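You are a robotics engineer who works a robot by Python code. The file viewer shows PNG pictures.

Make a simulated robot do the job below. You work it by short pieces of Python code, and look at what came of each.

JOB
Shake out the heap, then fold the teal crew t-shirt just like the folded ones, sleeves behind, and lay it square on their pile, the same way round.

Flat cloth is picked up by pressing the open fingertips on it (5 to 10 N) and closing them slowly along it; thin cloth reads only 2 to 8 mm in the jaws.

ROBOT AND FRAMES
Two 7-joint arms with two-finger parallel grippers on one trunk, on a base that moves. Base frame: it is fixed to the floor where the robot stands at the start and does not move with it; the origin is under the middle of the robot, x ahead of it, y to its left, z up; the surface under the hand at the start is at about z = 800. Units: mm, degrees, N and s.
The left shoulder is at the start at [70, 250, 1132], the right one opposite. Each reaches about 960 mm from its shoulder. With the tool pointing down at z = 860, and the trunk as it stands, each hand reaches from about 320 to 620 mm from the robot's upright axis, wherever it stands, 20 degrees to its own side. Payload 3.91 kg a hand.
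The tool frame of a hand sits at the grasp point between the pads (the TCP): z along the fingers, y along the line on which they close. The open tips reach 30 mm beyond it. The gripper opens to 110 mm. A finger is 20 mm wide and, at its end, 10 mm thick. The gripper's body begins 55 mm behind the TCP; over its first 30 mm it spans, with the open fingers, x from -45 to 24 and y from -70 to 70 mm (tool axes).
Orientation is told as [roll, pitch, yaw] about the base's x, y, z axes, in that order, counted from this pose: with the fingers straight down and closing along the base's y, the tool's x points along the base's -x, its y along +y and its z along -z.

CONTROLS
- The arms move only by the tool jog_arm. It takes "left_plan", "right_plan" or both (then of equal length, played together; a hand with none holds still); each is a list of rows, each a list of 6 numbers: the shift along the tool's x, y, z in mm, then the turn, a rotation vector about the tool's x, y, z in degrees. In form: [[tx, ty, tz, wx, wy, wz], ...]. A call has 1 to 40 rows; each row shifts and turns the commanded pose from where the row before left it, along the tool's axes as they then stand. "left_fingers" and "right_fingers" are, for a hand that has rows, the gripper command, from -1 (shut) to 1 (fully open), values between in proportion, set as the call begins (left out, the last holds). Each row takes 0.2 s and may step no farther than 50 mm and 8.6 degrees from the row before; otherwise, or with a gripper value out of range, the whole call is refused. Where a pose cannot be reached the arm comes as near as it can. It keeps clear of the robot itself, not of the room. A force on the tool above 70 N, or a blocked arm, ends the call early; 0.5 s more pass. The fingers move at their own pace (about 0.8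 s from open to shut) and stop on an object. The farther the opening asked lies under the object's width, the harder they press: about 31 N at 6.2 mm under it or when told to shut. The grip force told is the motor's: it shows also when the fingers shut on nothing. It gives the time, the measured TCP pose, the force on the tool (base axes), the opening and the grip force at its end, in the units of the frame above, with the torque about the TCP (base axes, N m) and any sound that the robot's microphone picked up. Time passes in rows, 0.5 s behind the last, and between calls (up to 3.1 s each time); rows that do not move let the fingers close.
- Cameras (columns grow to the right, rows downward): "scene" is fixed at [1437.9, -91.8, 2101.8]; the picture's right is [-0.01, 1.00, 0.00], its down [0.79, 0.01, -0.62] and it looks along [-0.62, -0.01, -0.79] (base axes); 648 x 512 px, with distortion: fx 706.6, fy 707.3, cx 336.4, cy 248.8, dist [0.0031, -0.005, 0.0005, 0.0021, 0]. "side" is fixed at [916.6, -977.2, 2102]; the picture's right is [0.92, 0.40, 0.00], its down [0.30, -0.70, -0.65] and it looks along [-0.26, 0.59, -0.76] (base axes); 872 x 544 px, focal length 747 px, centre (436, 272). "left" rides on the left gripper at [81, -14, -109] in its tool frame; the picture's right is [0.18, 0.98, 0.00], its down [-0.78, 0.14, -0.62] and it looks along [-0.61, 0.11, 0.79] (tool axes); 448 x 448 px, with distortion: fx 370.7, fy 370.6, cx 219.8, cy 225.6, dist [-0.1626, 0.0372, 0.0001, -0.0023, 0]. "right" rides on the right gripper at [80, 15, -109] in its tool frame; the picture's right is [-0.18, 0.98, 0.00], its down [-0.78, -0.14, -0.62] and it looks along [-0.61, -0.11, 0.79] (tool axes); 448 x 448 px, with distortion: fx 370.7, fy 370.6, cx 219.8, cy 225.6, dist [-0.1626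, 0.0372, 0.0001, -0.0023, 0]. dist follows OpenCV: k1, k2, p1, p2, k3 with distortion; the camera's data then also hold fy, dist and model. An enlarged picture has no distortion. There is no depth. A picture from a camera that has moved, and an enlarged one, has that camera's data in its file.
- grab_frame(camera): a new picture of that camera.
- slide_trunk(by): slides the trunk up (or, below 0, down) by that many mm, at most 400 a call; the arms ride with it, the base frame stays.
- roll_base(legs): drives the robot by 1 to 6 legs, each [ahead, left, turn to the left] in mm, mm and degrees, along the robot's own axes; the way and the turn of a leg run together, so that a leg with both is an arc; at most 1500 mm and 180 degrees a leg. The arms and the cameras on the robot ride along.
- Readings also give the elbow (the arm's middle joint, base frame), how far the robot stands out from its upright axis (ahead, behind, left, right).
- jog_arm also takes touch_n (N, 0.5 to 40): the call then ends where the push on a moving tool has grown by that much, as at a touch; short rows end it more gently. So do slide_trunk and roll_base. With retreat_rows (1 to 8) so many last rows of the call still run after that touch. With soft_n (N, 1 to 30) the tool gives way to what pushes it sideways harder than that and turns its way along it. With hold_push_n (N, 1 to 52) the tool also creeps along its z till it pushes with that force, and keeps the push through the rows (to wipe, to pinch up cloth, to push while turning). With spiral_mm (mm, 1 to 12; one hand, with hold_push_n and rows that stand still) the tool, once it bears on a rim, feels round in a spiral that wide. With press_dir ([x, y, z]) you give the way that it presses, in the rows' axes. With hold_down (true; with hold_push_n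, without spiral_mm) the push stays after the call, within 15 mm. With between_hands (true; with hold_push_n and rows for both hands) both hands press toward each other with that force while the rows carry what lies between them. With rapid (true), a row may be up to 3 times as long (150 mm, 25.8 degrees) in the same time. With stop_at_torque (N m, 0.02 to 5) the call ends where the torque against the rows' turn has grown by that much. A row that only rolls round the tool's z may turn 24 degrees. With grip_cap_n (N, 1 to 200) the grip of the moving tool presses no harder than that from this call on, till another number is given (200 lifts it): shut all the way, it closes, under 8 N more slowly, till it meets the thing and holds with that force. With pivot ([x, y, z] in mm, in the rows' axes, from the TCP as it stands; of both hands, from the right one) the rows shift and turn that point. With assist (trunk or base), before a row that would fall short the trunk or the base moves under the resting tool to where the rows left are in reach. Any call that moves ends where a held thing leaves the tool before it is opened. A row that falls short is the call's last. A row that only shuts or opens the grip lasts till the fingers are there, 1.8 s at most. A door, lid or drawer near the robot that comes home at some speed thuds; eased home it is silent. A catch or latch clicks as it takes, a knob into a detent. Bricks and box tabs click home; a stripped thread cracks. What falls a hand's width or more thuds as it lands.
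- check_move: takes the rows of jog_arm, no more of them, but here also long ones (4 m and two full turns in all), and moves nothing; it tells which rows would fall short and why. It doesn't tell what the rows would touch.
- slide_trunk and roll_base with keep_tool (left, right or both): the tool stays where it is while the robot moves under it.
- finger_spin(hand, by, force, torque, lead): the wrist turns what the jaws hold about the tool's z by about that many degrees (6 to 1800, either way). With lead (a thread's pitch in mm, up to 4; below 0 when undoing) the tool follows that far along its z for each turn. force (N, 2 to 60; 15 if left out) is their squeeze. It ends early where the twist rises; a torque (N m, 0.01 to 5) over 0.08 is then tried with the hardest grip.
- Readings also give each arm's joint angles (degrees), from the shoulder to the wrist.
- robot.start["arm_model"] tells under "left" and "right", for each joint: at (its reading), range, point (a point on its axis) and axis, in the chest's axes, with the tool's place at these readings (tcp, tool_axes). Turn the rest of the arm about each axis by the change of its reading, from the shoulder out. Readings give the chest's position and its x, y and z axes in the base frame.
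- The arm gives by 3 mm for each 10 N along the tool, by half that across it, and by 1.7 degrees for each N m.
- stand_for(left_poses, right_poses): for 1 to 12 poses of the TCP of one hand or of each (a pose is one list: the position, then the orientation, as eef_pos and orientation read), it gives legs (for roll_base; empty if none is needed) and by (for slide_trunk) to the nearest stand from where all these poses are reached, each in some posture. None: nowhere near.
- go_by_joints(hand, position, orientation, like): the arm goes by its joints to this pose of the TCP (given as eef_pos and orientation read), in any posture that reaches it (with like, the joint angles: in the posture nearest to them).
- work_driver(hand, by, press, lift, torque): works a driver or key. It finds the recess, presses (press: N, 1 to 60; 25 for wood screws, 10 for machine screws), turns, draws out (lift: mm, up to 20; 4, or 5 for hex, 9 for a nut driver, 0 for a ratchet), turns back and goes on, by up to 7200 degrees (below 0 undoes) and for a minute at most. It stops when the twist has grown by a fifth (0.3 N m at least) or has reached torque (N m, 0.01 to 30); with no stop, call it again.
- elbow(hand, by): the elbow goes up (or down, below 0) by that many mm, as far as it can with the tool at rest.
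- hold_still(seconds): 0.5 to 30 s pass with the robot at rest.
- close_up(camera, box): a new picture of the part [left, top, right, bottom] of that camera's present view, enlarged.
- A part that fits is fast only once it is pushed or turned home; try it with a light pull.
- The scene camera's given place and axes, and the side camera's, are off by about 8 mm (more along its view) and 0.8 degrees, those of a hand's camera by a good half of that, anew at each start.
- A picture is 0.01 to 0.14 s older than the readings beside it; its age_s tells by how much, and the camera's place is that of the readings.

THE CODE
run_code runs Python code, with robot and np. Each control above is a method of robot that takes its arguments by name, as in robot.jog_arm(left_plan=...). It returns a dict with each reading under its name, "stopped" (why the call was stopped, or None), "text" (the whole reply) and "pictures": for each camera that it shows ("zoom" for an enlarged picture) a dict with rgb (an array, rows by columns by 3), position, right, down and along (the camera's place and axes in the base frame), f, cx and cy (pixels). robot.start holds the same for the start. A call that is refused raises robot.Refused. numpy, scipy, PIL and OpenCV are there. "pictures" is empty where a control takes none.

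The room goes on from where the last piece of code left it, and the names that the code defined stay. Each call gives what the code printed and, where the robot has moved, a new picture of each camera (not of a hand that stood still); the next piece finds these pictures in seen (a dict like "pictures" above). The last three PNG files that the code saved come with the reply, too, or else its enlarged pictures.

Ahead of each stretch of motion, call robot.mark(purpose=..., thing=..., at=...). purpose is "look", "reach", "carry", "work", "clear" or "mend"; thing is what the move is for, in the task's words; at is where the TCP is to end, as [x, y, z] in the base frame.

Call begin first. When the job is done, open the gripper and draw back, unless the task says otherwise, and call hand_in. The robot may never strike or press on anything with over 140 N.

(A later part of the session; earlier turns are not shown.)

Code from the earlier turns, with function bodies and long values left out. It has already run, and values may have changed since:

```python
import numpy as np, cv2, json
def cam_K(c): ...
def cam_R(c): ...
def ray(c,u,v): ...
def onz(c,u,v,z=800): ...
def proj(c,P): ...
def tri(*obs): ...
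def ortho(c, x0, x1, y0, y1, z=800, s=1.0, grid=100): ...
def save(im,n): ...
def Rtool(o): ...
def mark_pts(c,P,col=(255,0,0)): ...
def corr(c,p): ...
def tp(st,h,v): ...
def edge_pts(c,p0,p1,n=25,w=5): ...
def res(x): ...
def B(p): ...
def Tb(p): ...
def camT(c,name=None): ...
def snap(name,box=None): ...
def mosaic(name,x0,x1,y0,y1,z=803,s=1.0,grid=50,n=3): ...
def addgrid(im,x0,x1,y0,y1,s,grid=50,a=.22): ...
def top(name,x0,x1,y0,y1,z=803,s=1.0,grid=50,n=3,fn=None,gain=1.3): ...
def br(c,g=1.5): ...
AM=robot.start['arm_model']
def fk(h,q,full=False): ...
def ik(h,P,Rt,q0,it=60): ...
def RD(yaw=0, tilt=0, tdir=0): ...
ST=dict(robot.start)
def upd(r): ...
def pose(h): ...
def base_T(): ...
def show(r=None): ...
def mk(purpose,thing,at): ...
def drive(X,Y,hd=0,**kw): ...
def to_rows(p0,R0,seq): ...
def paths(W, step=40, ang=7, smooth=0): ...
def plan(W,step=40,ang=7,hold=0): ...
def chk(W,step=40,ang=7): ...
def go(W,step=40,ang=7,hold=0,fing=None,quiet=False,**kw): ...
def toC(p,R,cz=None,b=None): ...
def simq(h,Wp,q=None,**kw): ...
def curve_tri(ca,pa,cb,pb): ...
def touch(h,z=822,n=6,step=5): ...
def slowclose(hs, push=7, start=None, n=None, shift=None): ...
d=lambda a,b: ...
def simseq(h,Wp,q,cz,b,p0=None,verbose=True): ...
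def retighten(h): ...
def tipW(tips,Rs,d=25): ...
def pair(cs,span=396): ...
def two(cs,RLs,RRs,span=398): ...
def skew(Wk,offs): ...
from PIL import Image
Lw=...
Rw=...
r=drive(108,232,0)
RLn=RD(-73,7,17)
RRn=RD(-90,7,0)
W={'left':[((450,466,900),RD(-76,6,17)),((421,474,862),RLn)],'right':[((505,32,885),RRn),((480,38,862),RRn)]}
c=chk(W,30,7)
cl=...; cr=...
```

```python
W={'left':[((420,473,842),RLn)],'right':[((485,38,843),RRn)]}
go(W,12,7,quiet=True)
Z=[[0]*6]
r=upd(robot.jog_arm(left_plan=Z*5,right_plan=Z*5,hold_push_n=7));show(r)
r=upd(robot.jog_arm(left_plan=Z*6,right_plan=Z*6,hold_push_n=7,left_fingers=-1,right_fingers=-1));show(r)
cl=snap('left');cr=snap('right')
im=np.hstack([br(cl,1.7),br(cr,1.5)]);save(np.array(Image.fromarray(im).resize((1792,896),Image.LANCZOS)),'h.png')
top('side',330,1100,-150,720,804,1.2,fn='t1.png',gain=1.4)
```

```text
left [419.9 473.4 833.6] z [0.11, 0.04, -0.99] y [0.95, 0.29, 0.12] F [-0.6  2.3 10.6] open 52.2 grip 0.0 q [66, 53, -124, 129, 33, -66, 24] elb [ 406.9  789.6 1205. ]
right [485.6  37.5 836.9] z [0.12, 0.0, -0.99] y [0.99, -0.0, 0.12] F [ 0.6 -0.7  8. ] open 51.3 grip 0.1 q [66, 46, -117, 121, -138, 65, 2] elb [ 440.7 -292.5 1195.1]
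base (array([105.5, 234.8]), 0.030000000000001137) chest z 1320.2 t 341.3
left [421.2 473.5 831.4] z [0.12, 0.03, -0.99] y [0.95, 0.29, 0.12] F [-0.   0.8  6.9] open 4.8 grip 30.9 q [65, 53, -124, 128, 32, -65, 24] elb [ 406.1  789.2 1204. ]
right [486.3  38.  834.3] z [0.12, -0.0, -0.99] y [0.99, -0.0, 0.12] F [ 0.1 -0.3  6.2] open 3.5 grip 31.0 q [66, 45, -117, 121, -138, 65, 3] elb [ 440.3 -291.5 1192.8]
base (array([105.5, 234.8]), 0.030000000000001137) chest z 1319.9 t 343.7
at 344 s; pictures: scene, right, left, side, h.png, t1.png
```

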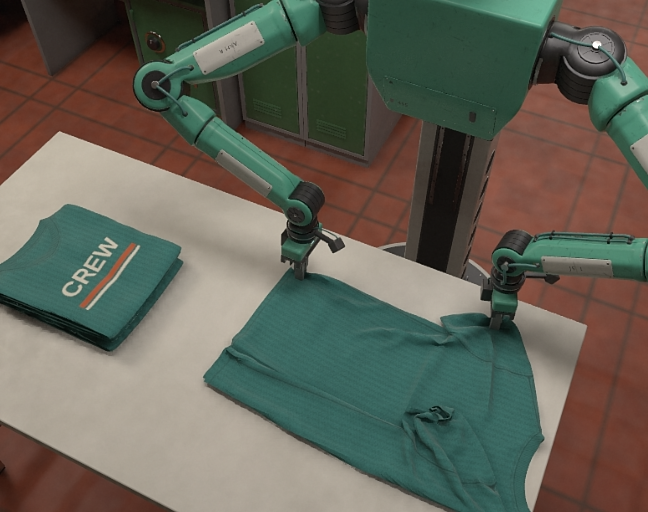

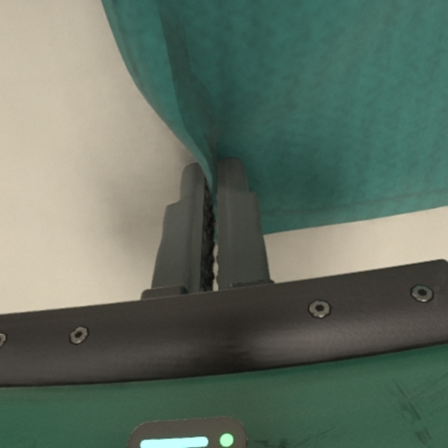

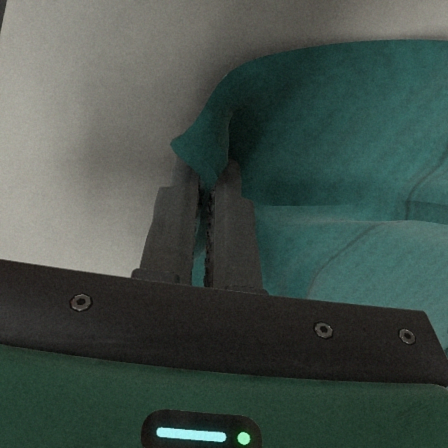

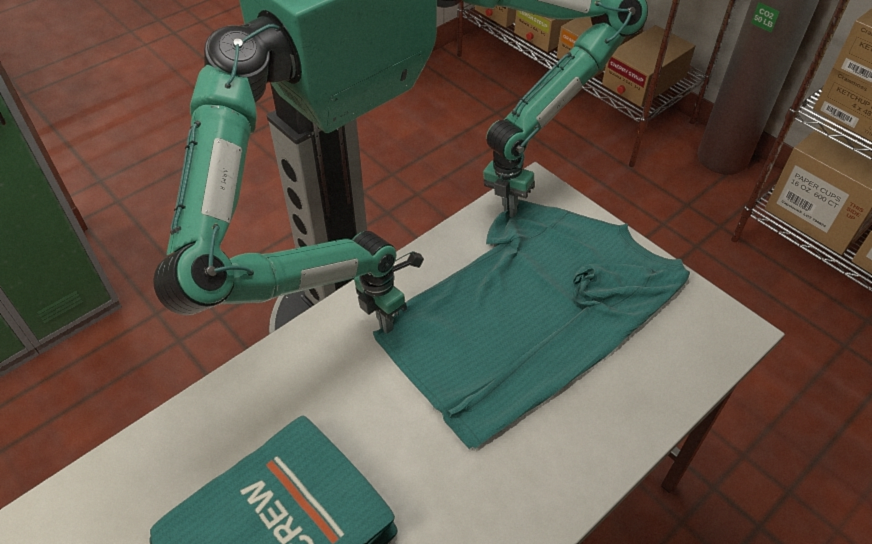

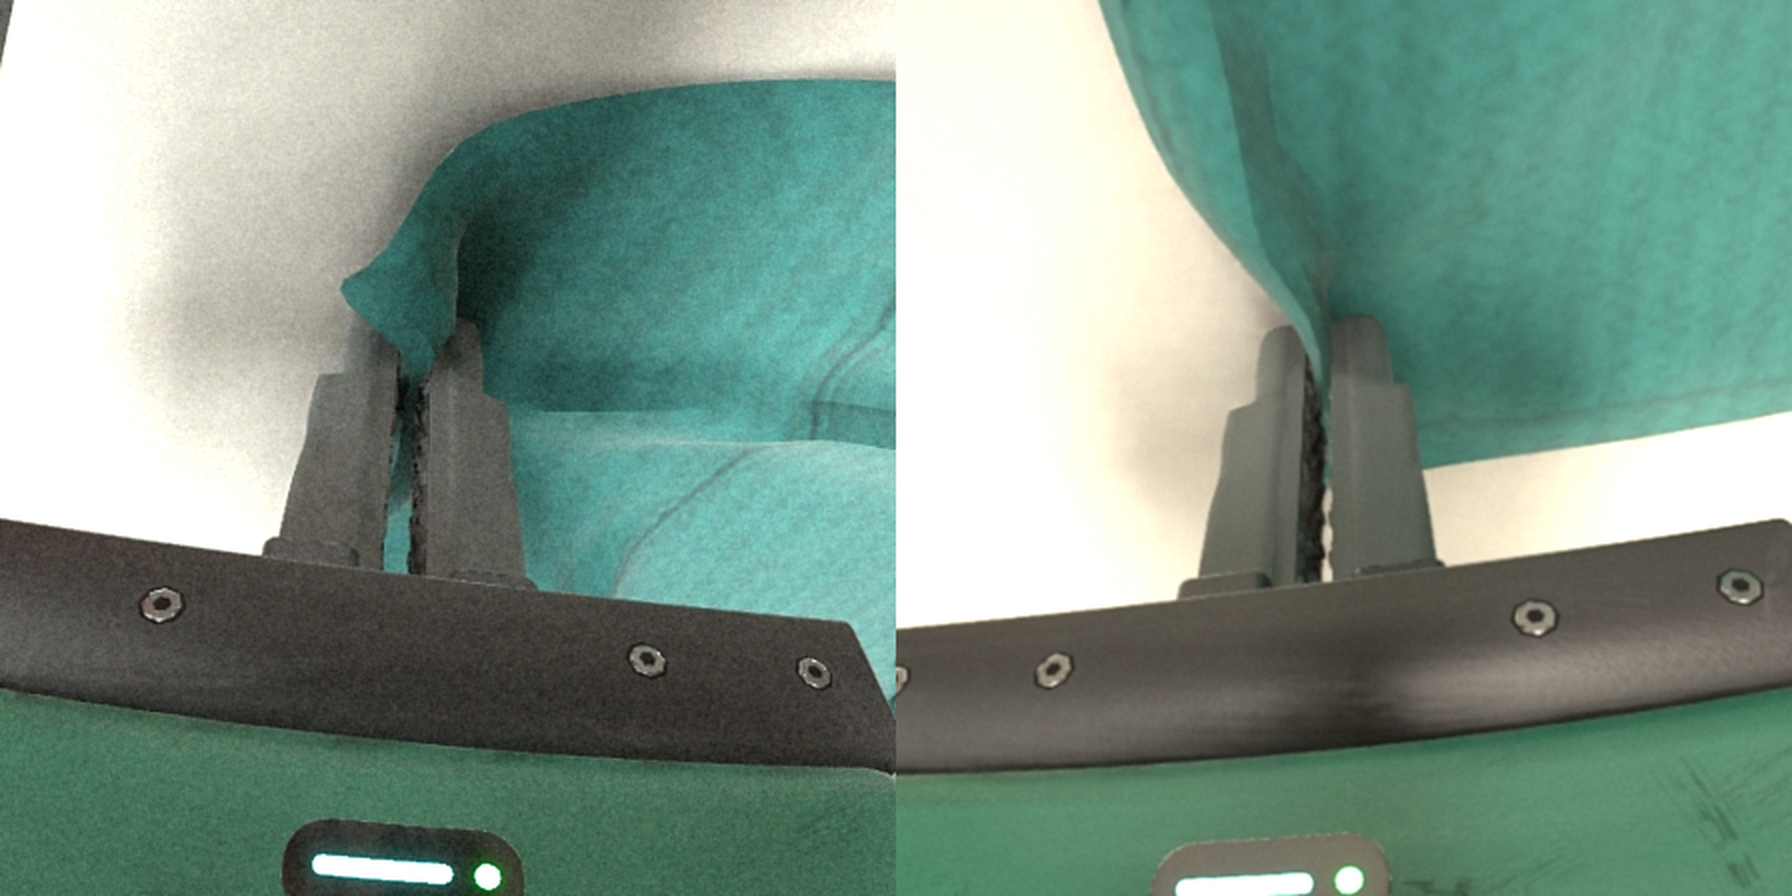

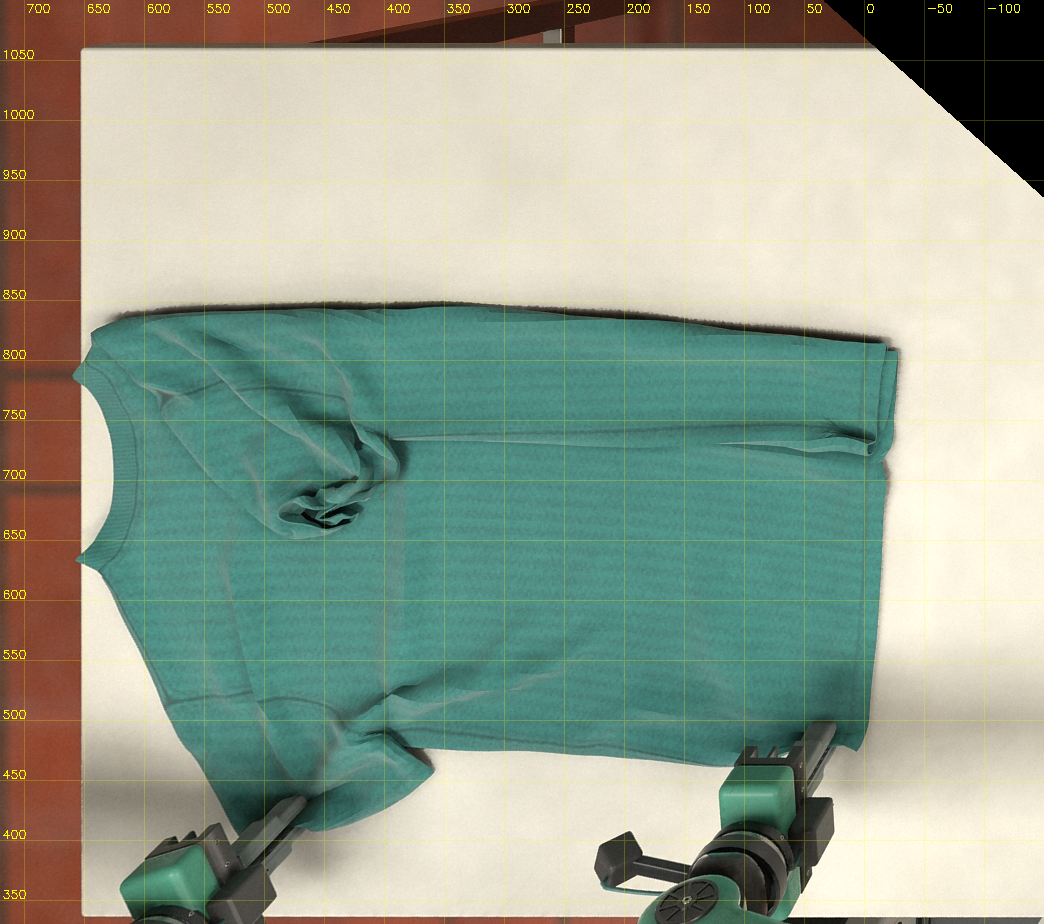

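```python
tl=[(432,474,830),(465,473,885),(520,471,920),(585,468,928),(645,465,902),(688,463,866),(703,462,846)]
tr=[(494,38,818),(508,37,838),(530,36,852),(555,35,857),(580,34,850),(595,33,836),(602,33,826)]
RL=[RD(-74,7,17),RD(-77,5,17),RD(-81,0,0),RD(-86,6,180),RD(-91,13,180),RD(-96,20,180),RD(-100,24,180)]
RR=[RD(-90,6,0),RD(-90,2,0),RD(-91,4,180),RD(-91,11,180),RD(-92,18,180),RD(-92,24,180),RD(-92.5,28,180)]
W={'left':tipW(tl,RL,30),'right':tipW(tr,RR,30)}
c=chk(W,24,5)
if 'every row' in c['text']:
    mk('work','fold the near side and sleeve in',W['left'][-1][0])
    go(W,24,5)
    top('side',400,1000,-100,720,808,1.3,fn='t1.png',gain=1.4)
    top('scene',400,1000,-100,720,808,1.3,fn='t2.png',gain=1.4)
```

```text
rows 19
every row is in reach
left [714.7 461.9 869.8] z [-0.41, -0.0, -0.91] y [0.9, -0.17, -0.4] F [-0.2 -0.5 -0.8] open 4.8 grip 31.6 q [76, 28, -110, 66, 104, -80, -65] elb [ 526.5  654.4 1226.9]
right [615.1  33.3 850.5] z [-0.47, 0.0, -0.88] y [0.88, -0.03, -0.47] F [0.2 0.4 1. ] open 3.5 grip 31.4 q [72, 33, -108, 83, -80, 78, -41] elb [ 502.3 -220.8 1206.1]
base (array([105.5, 234.8]), 0.030000000000001137) chest z 1319.9 t 348.0
at 348 s; pictures: scene, right, left, side, t1.png, t2.png
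```

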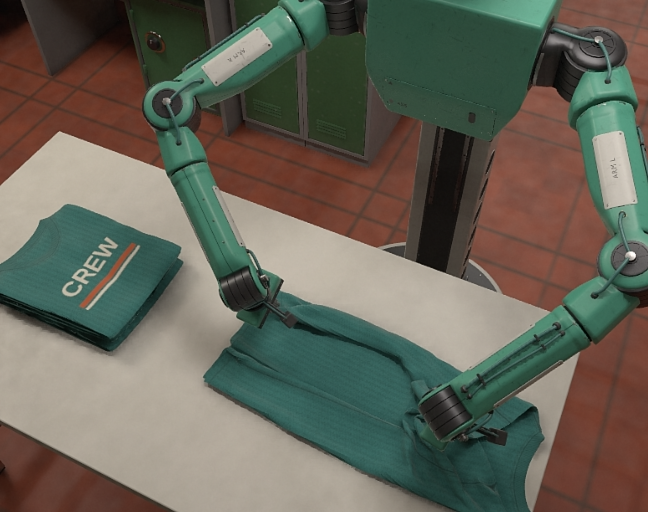

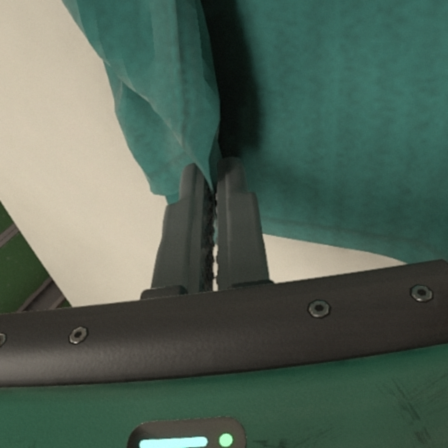

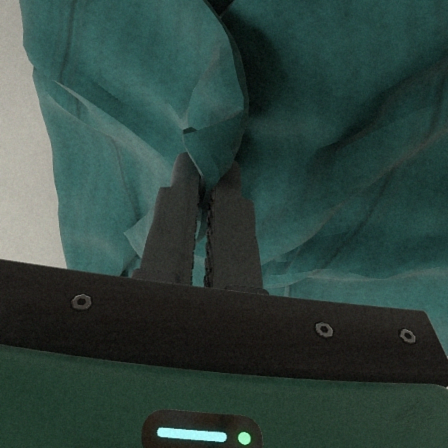

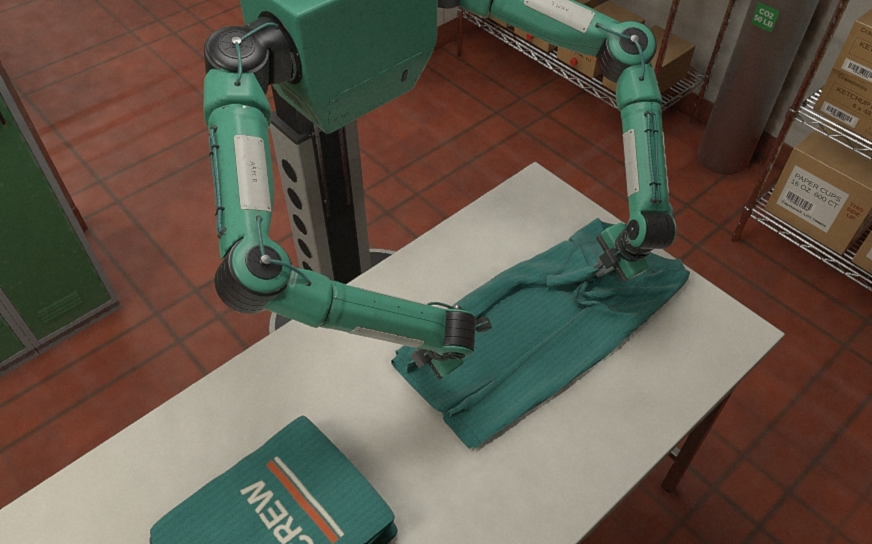

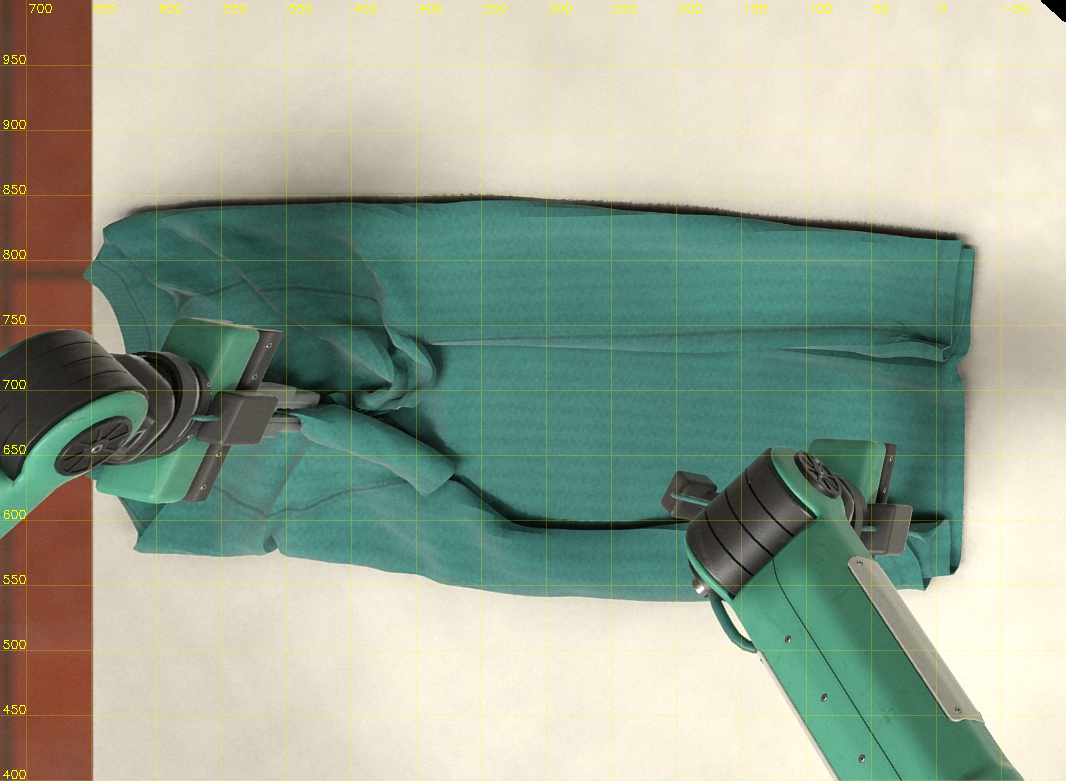

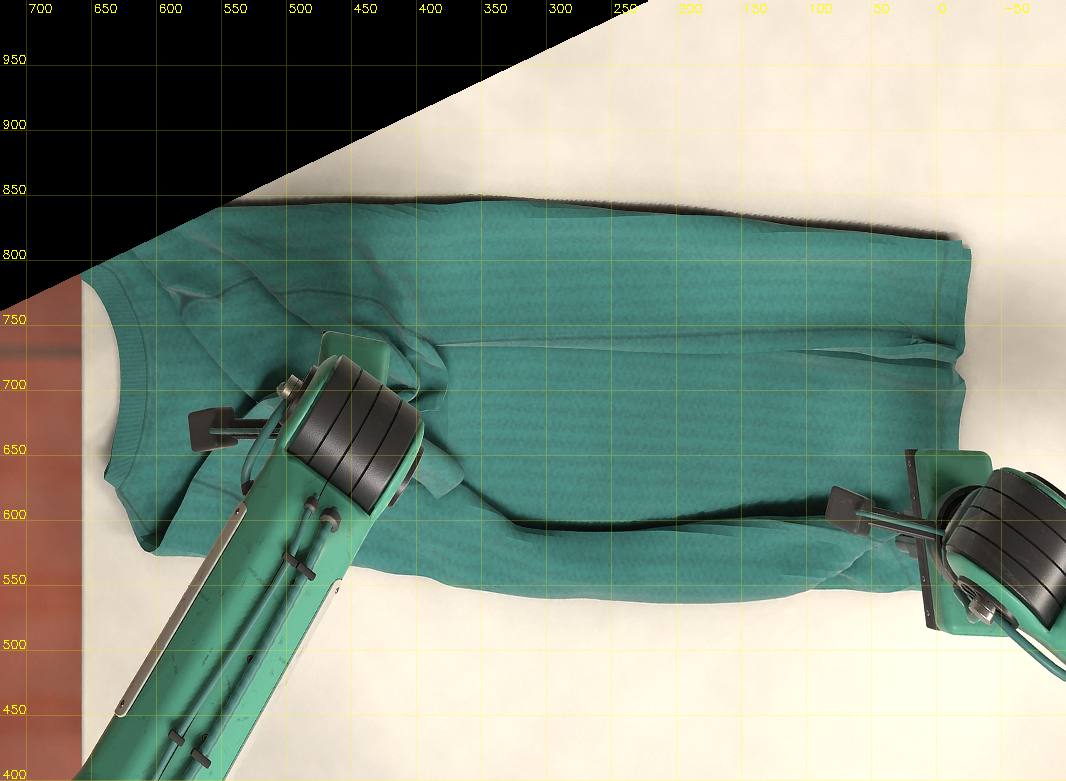

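```python
W={'left':tipW([(700,476,852)],[RL[-1]],30),'right':tipW([(608,14,836)],[RR[-1]],30)}
c=chk(W,8,5)
go(W,8,5,hold=2)
top('side',400,1000,-100,720,808,1.3,fn='t1.png',gain=1.4)
top('scene',400,1000,-100,720,808,1.3,fn='t2.png',gain=1.4)
```

```text
rows 3
every row is in reach
left [712.2 476.2 879.9] z [-0.41, -0.0, -0.91] y [0.9, -0.17, -0.4] F [-0.2 -0.3 -0.8] open 4.8 grip 31.3 q [77, 30, -110, 68, 104, -81, -66] elb [ 521.6  667.5 1234.1]
right [623.2  13.7 862. ] z [-0.47, 0.0, -0.88] y [0.88, -0.04, -0.47] F [-0.   0.8  0.7] open 3.5 grip 31.0 q [73, 35, -108, 82, -80, 80, -42] elb [ 497.6 -232.1 1214. ]
base (array([105.5, 234.8]), 0.030000000000001137) chest z 1319.9 t 349.4
at 350 s; pictures: scene, right, left, side, t1.png, t2.png
```

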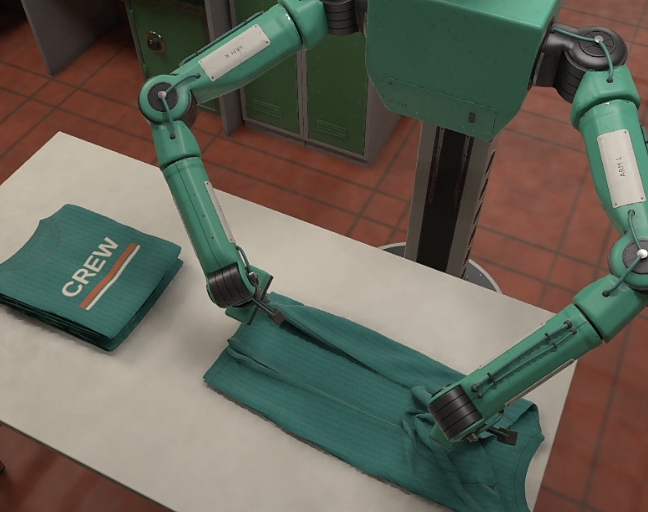

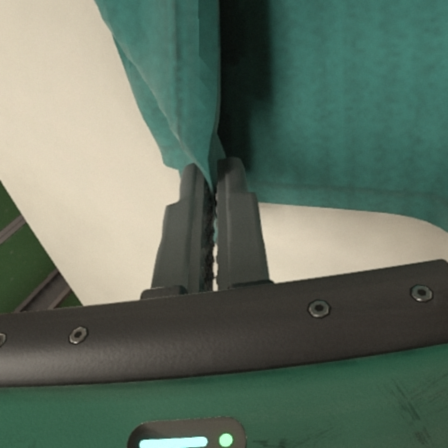

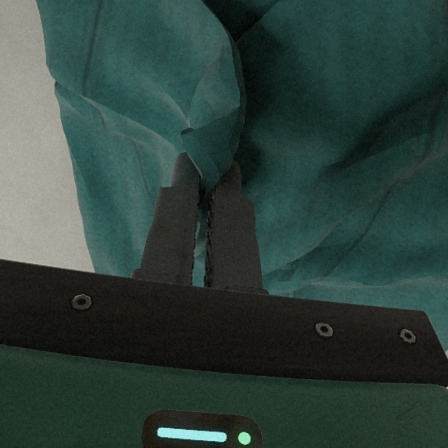

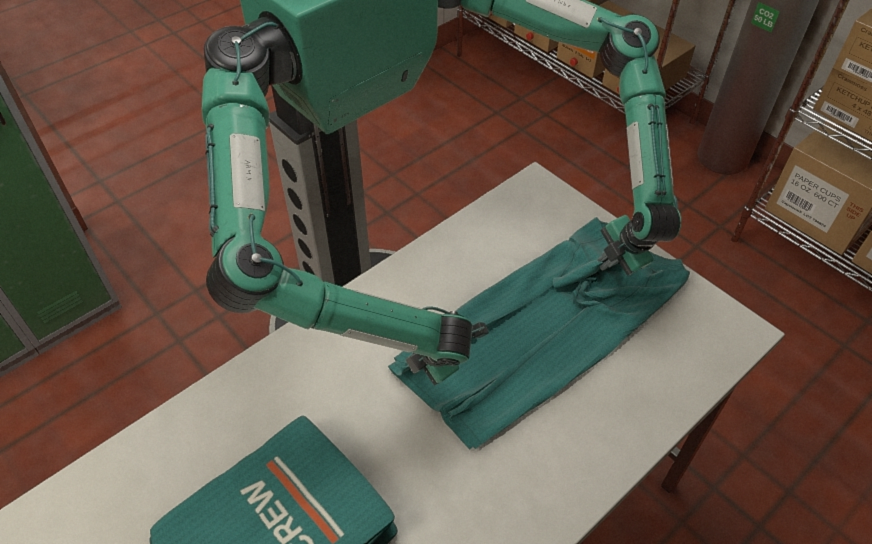

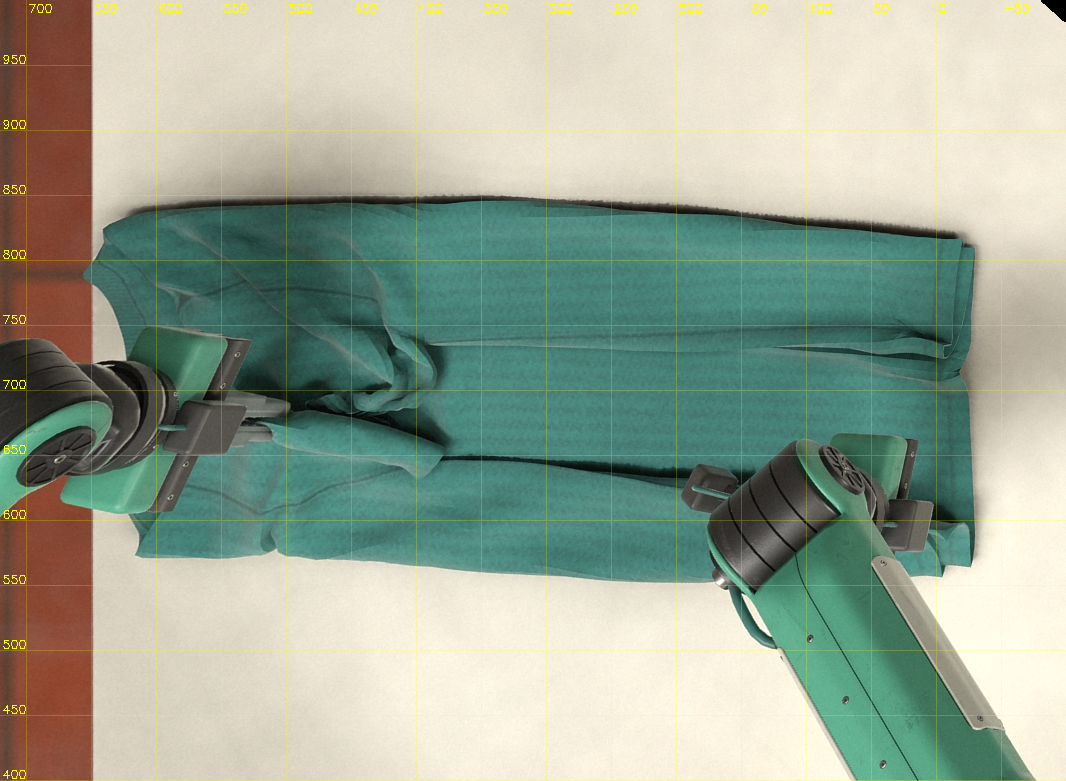

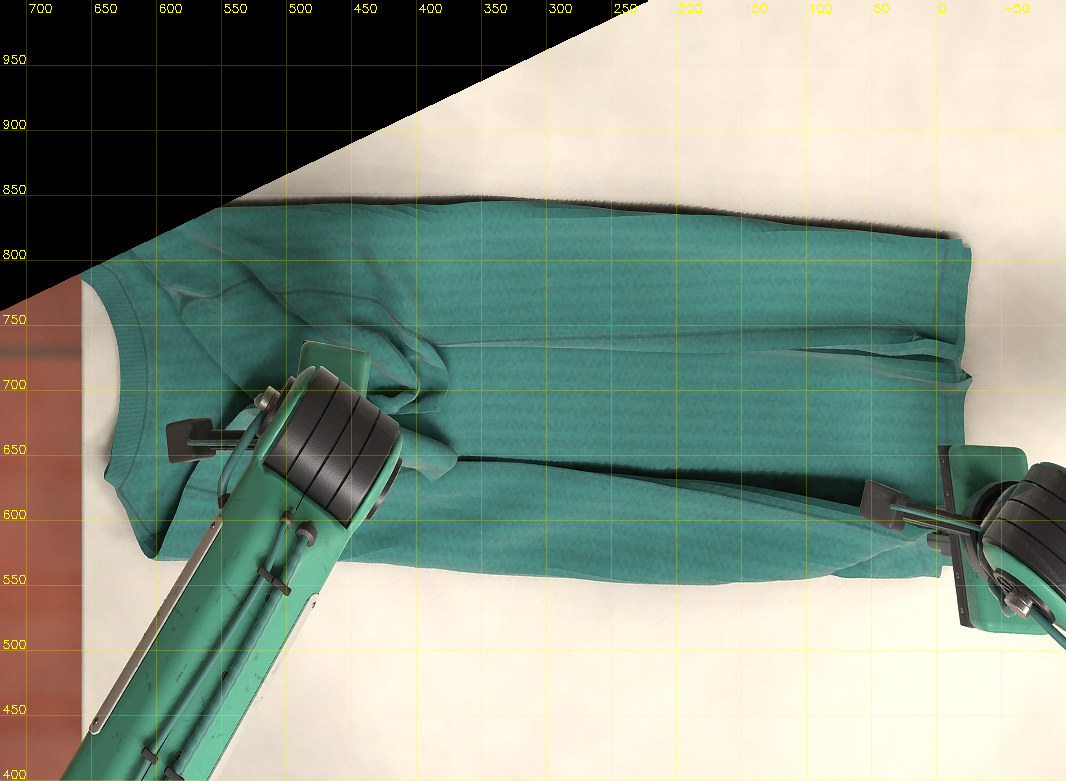

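```python
RLf,RRf=RL[-1],RR[-1]
W={'left':tipW([(712,480,846),(716,480,834)],[RLf]*2,30),'right':tipW([(612,14,830),(615,15,821)],[RRf]*2,30)}
c=chk(W,10,5)
go(W,10,5,quiet=True)
pl,_=pose('left');pr,_=pose('right')
mk('clear','near side of the shirt',pl+[40,0,80])
go({'left':[(pl,RLf)],'right':[(pr,RRf)]},hold=1,fing={'left':20,'right':20},quiet=True)
W={'left':[(pl+[22,0,18],RLf),(pl+[40,-5,55],RD(-105,15,180)),((770,400,950),RD(-120,4,180))],
   'right':[(pr+[22,0,16],RRf),(pr+[32,-4,48],RD(-98,18,180)),((625,-20,935),RD(-115,5,180))]}
c=chk(W,30,7)
go(W,30,7)
top('side',400,1000,-100,720,808,1.3,fn='t1.png',gain=1.4)
top('scene',400,1000,-100,720,808,1.3,fn='t2.png',gain=1.4)
```

```text
rows 4
every row is in reach
rows 7
every row is in reach
left [770.3 400.3 949.3] z [-0.07, 0.0, -1.0] y [0.87, -0.5, -0.06] F [ 0.1 -0.2 -0.6] open 19.8 grip 0.1 q [85, 27, -110, 76, 94, -70, -71] elb [ 541.1  646.8 1282.1]
right [625.5 -20.3 934.6] z [-0.09, 0.01, -1.0] y [0.9, -0.42, -0.08] F [-0.1 -0.   0.7] open 20.5 grip 0.0 q [82, 49, -109, 105, -98, 69, -6] elb [ 450.5 -306.7 1272.9]
base (array([105.5, 234.8]), 0.030000000000001137) chest z 1318.3 t 353.7
at 354 s; pictures: scene, right, left, side, t1.png, t2.png
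```

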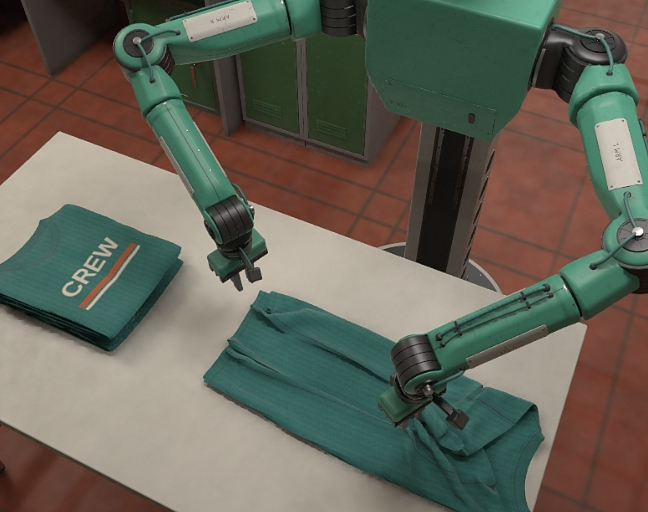

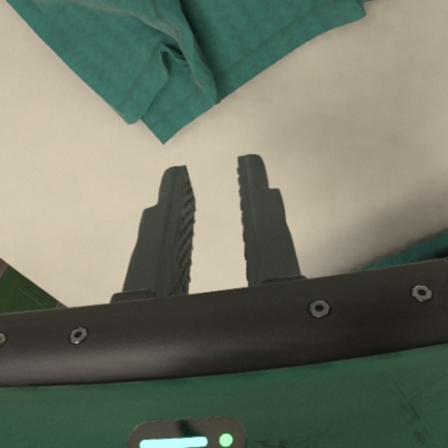

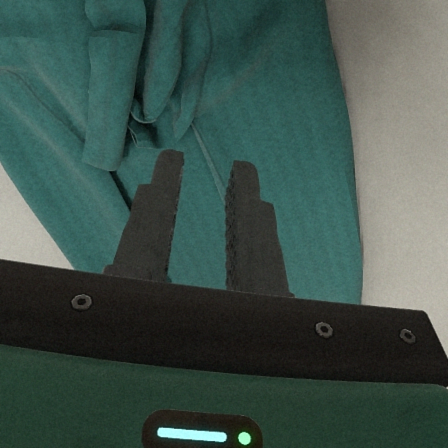

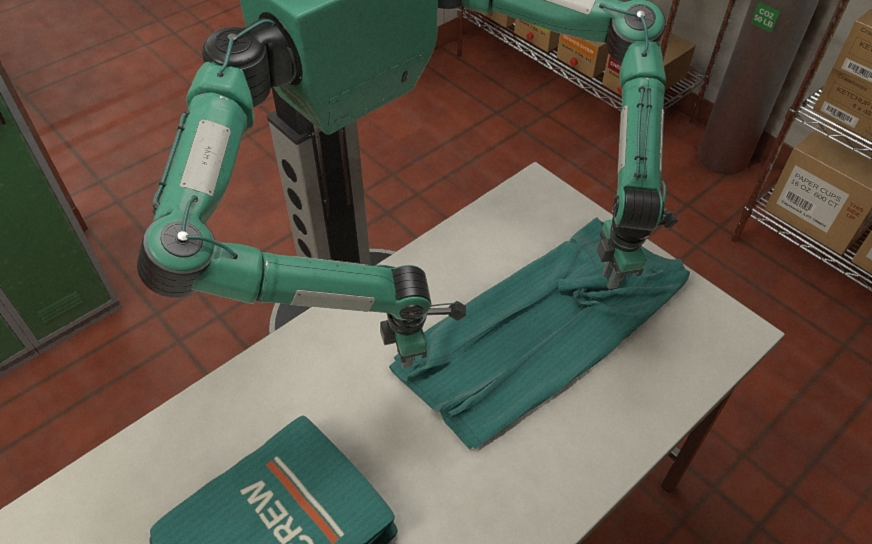

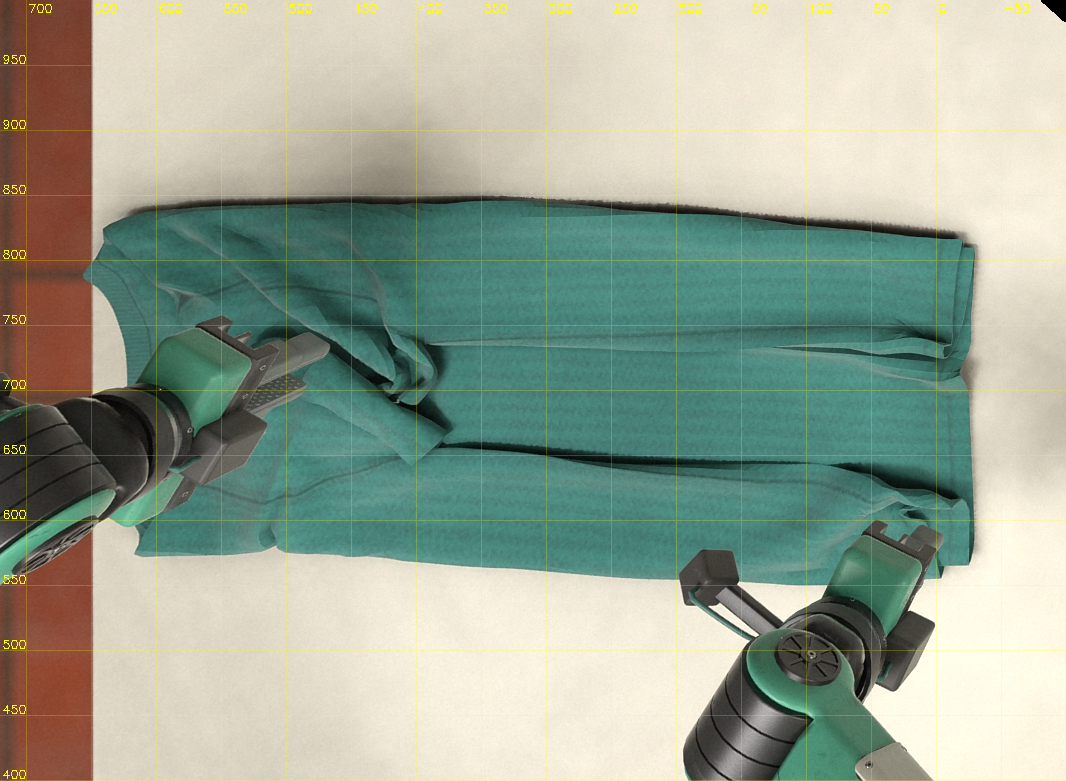

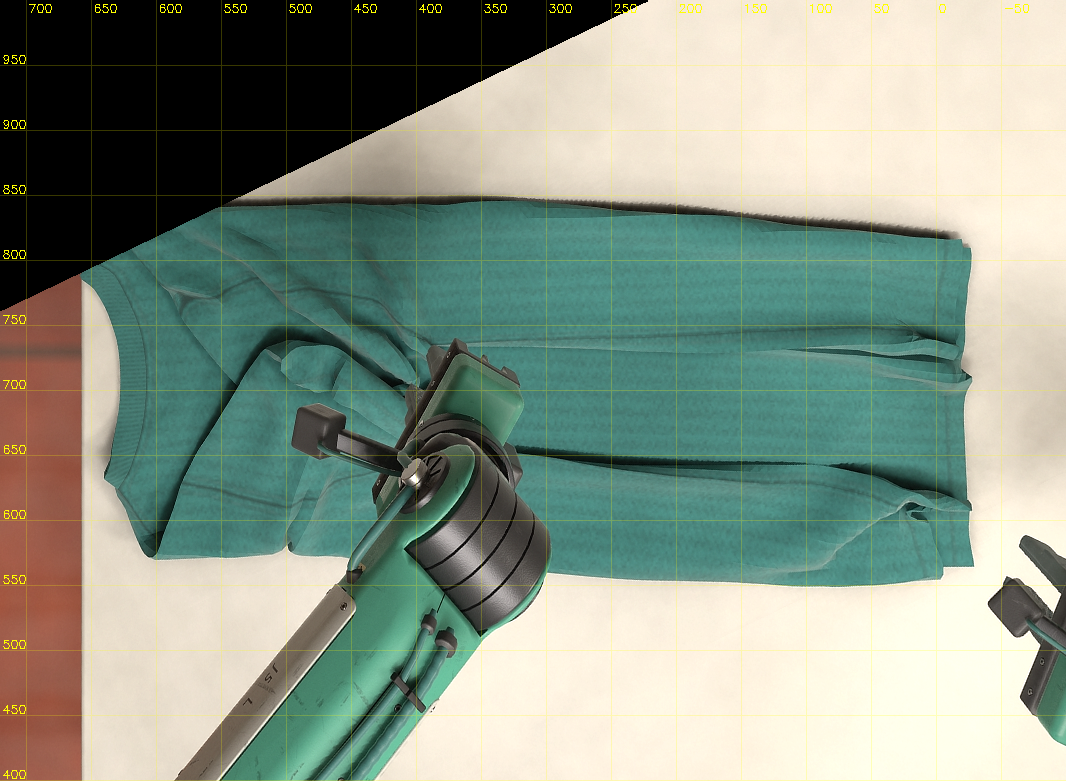

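```python
top('scene',520,860,-70,130,808,3,grid=20,fn='t2.png',gain=1.7)
top('side',520,880,420,690,806,3,grid=20,fn='t1.png',gain=1.7)
for h in ('left','right'):
    m=robot.start['arm_model'][h]
    js=m['joints'] if isinstance(m,dict) and 'joints' in m else m
    print(h,[j['range'] for j in js] if isinstance(js,list) else js.keys())
```

```text
left dict_keys(['at', 'range', 'point', 'axis', 'slides', 'tcp', 'tool_axes'])
right dict_keys(['at', 'range', 'point', 'axis', 'slides', 'tcp', 'tool_axes'])
at 354 s; pictures: t2.png, t1.png
```

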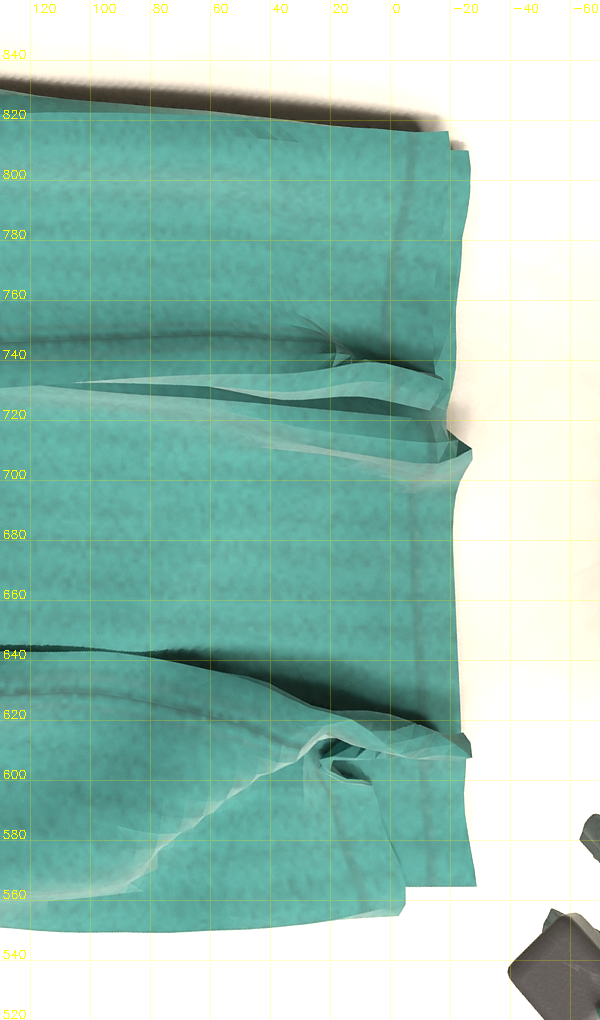

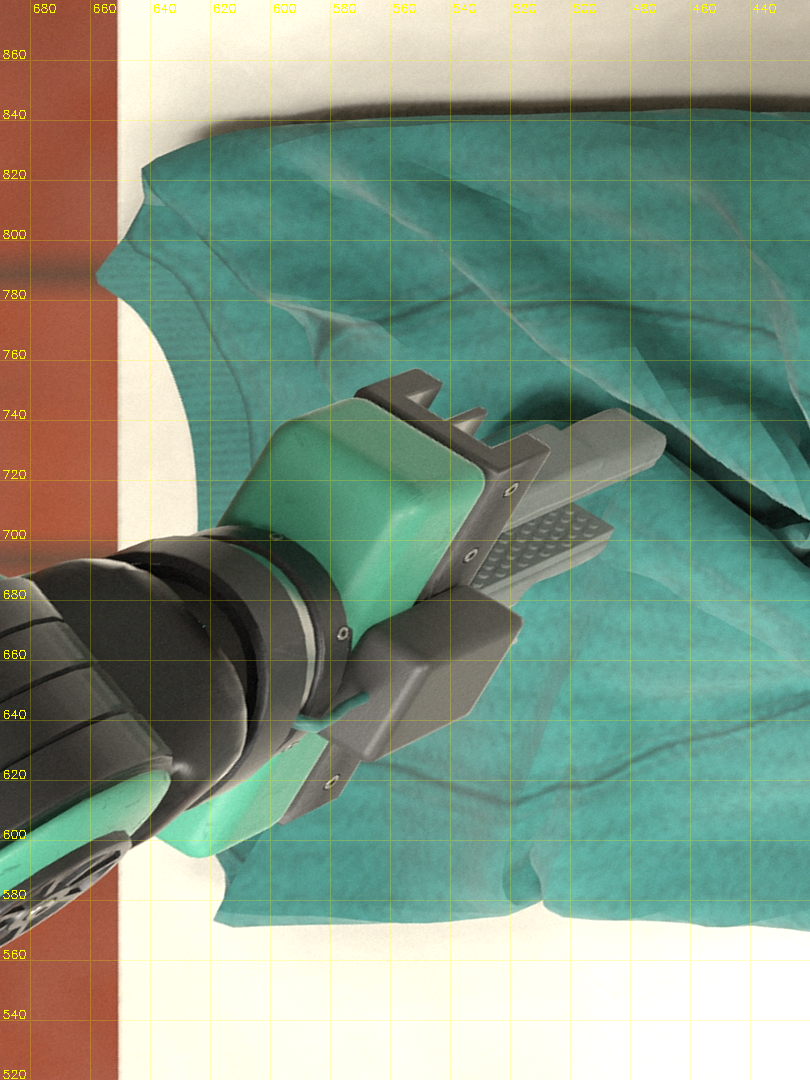

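```python
c2=snap('scene',[0,180,200,370]);save(br(c2,1.7),'z2.png')
top('scene',500,900,-640,-160,855,2.2,grid=20,fn='t2.png',gain=1.7)
print(AM['left']['range'],AM['right']['range'])
```

```text
[[-66.0, 170.0], [-23.0, 147.0], [-147.0, 147.0], [2.0, 144.0], [-164.0, 164.0], [-115.0, 115.0], [-172.0, 172.0]] [[-66.0, 170.0], [-23.0, 147.0], [-147.0, 147.0], [2.0, 144.0], [-164.0, 164.0], [-115.0, 115.0], [-172.0, 172.0]]
at 354 s; pictures: z2.png, t2.png
```

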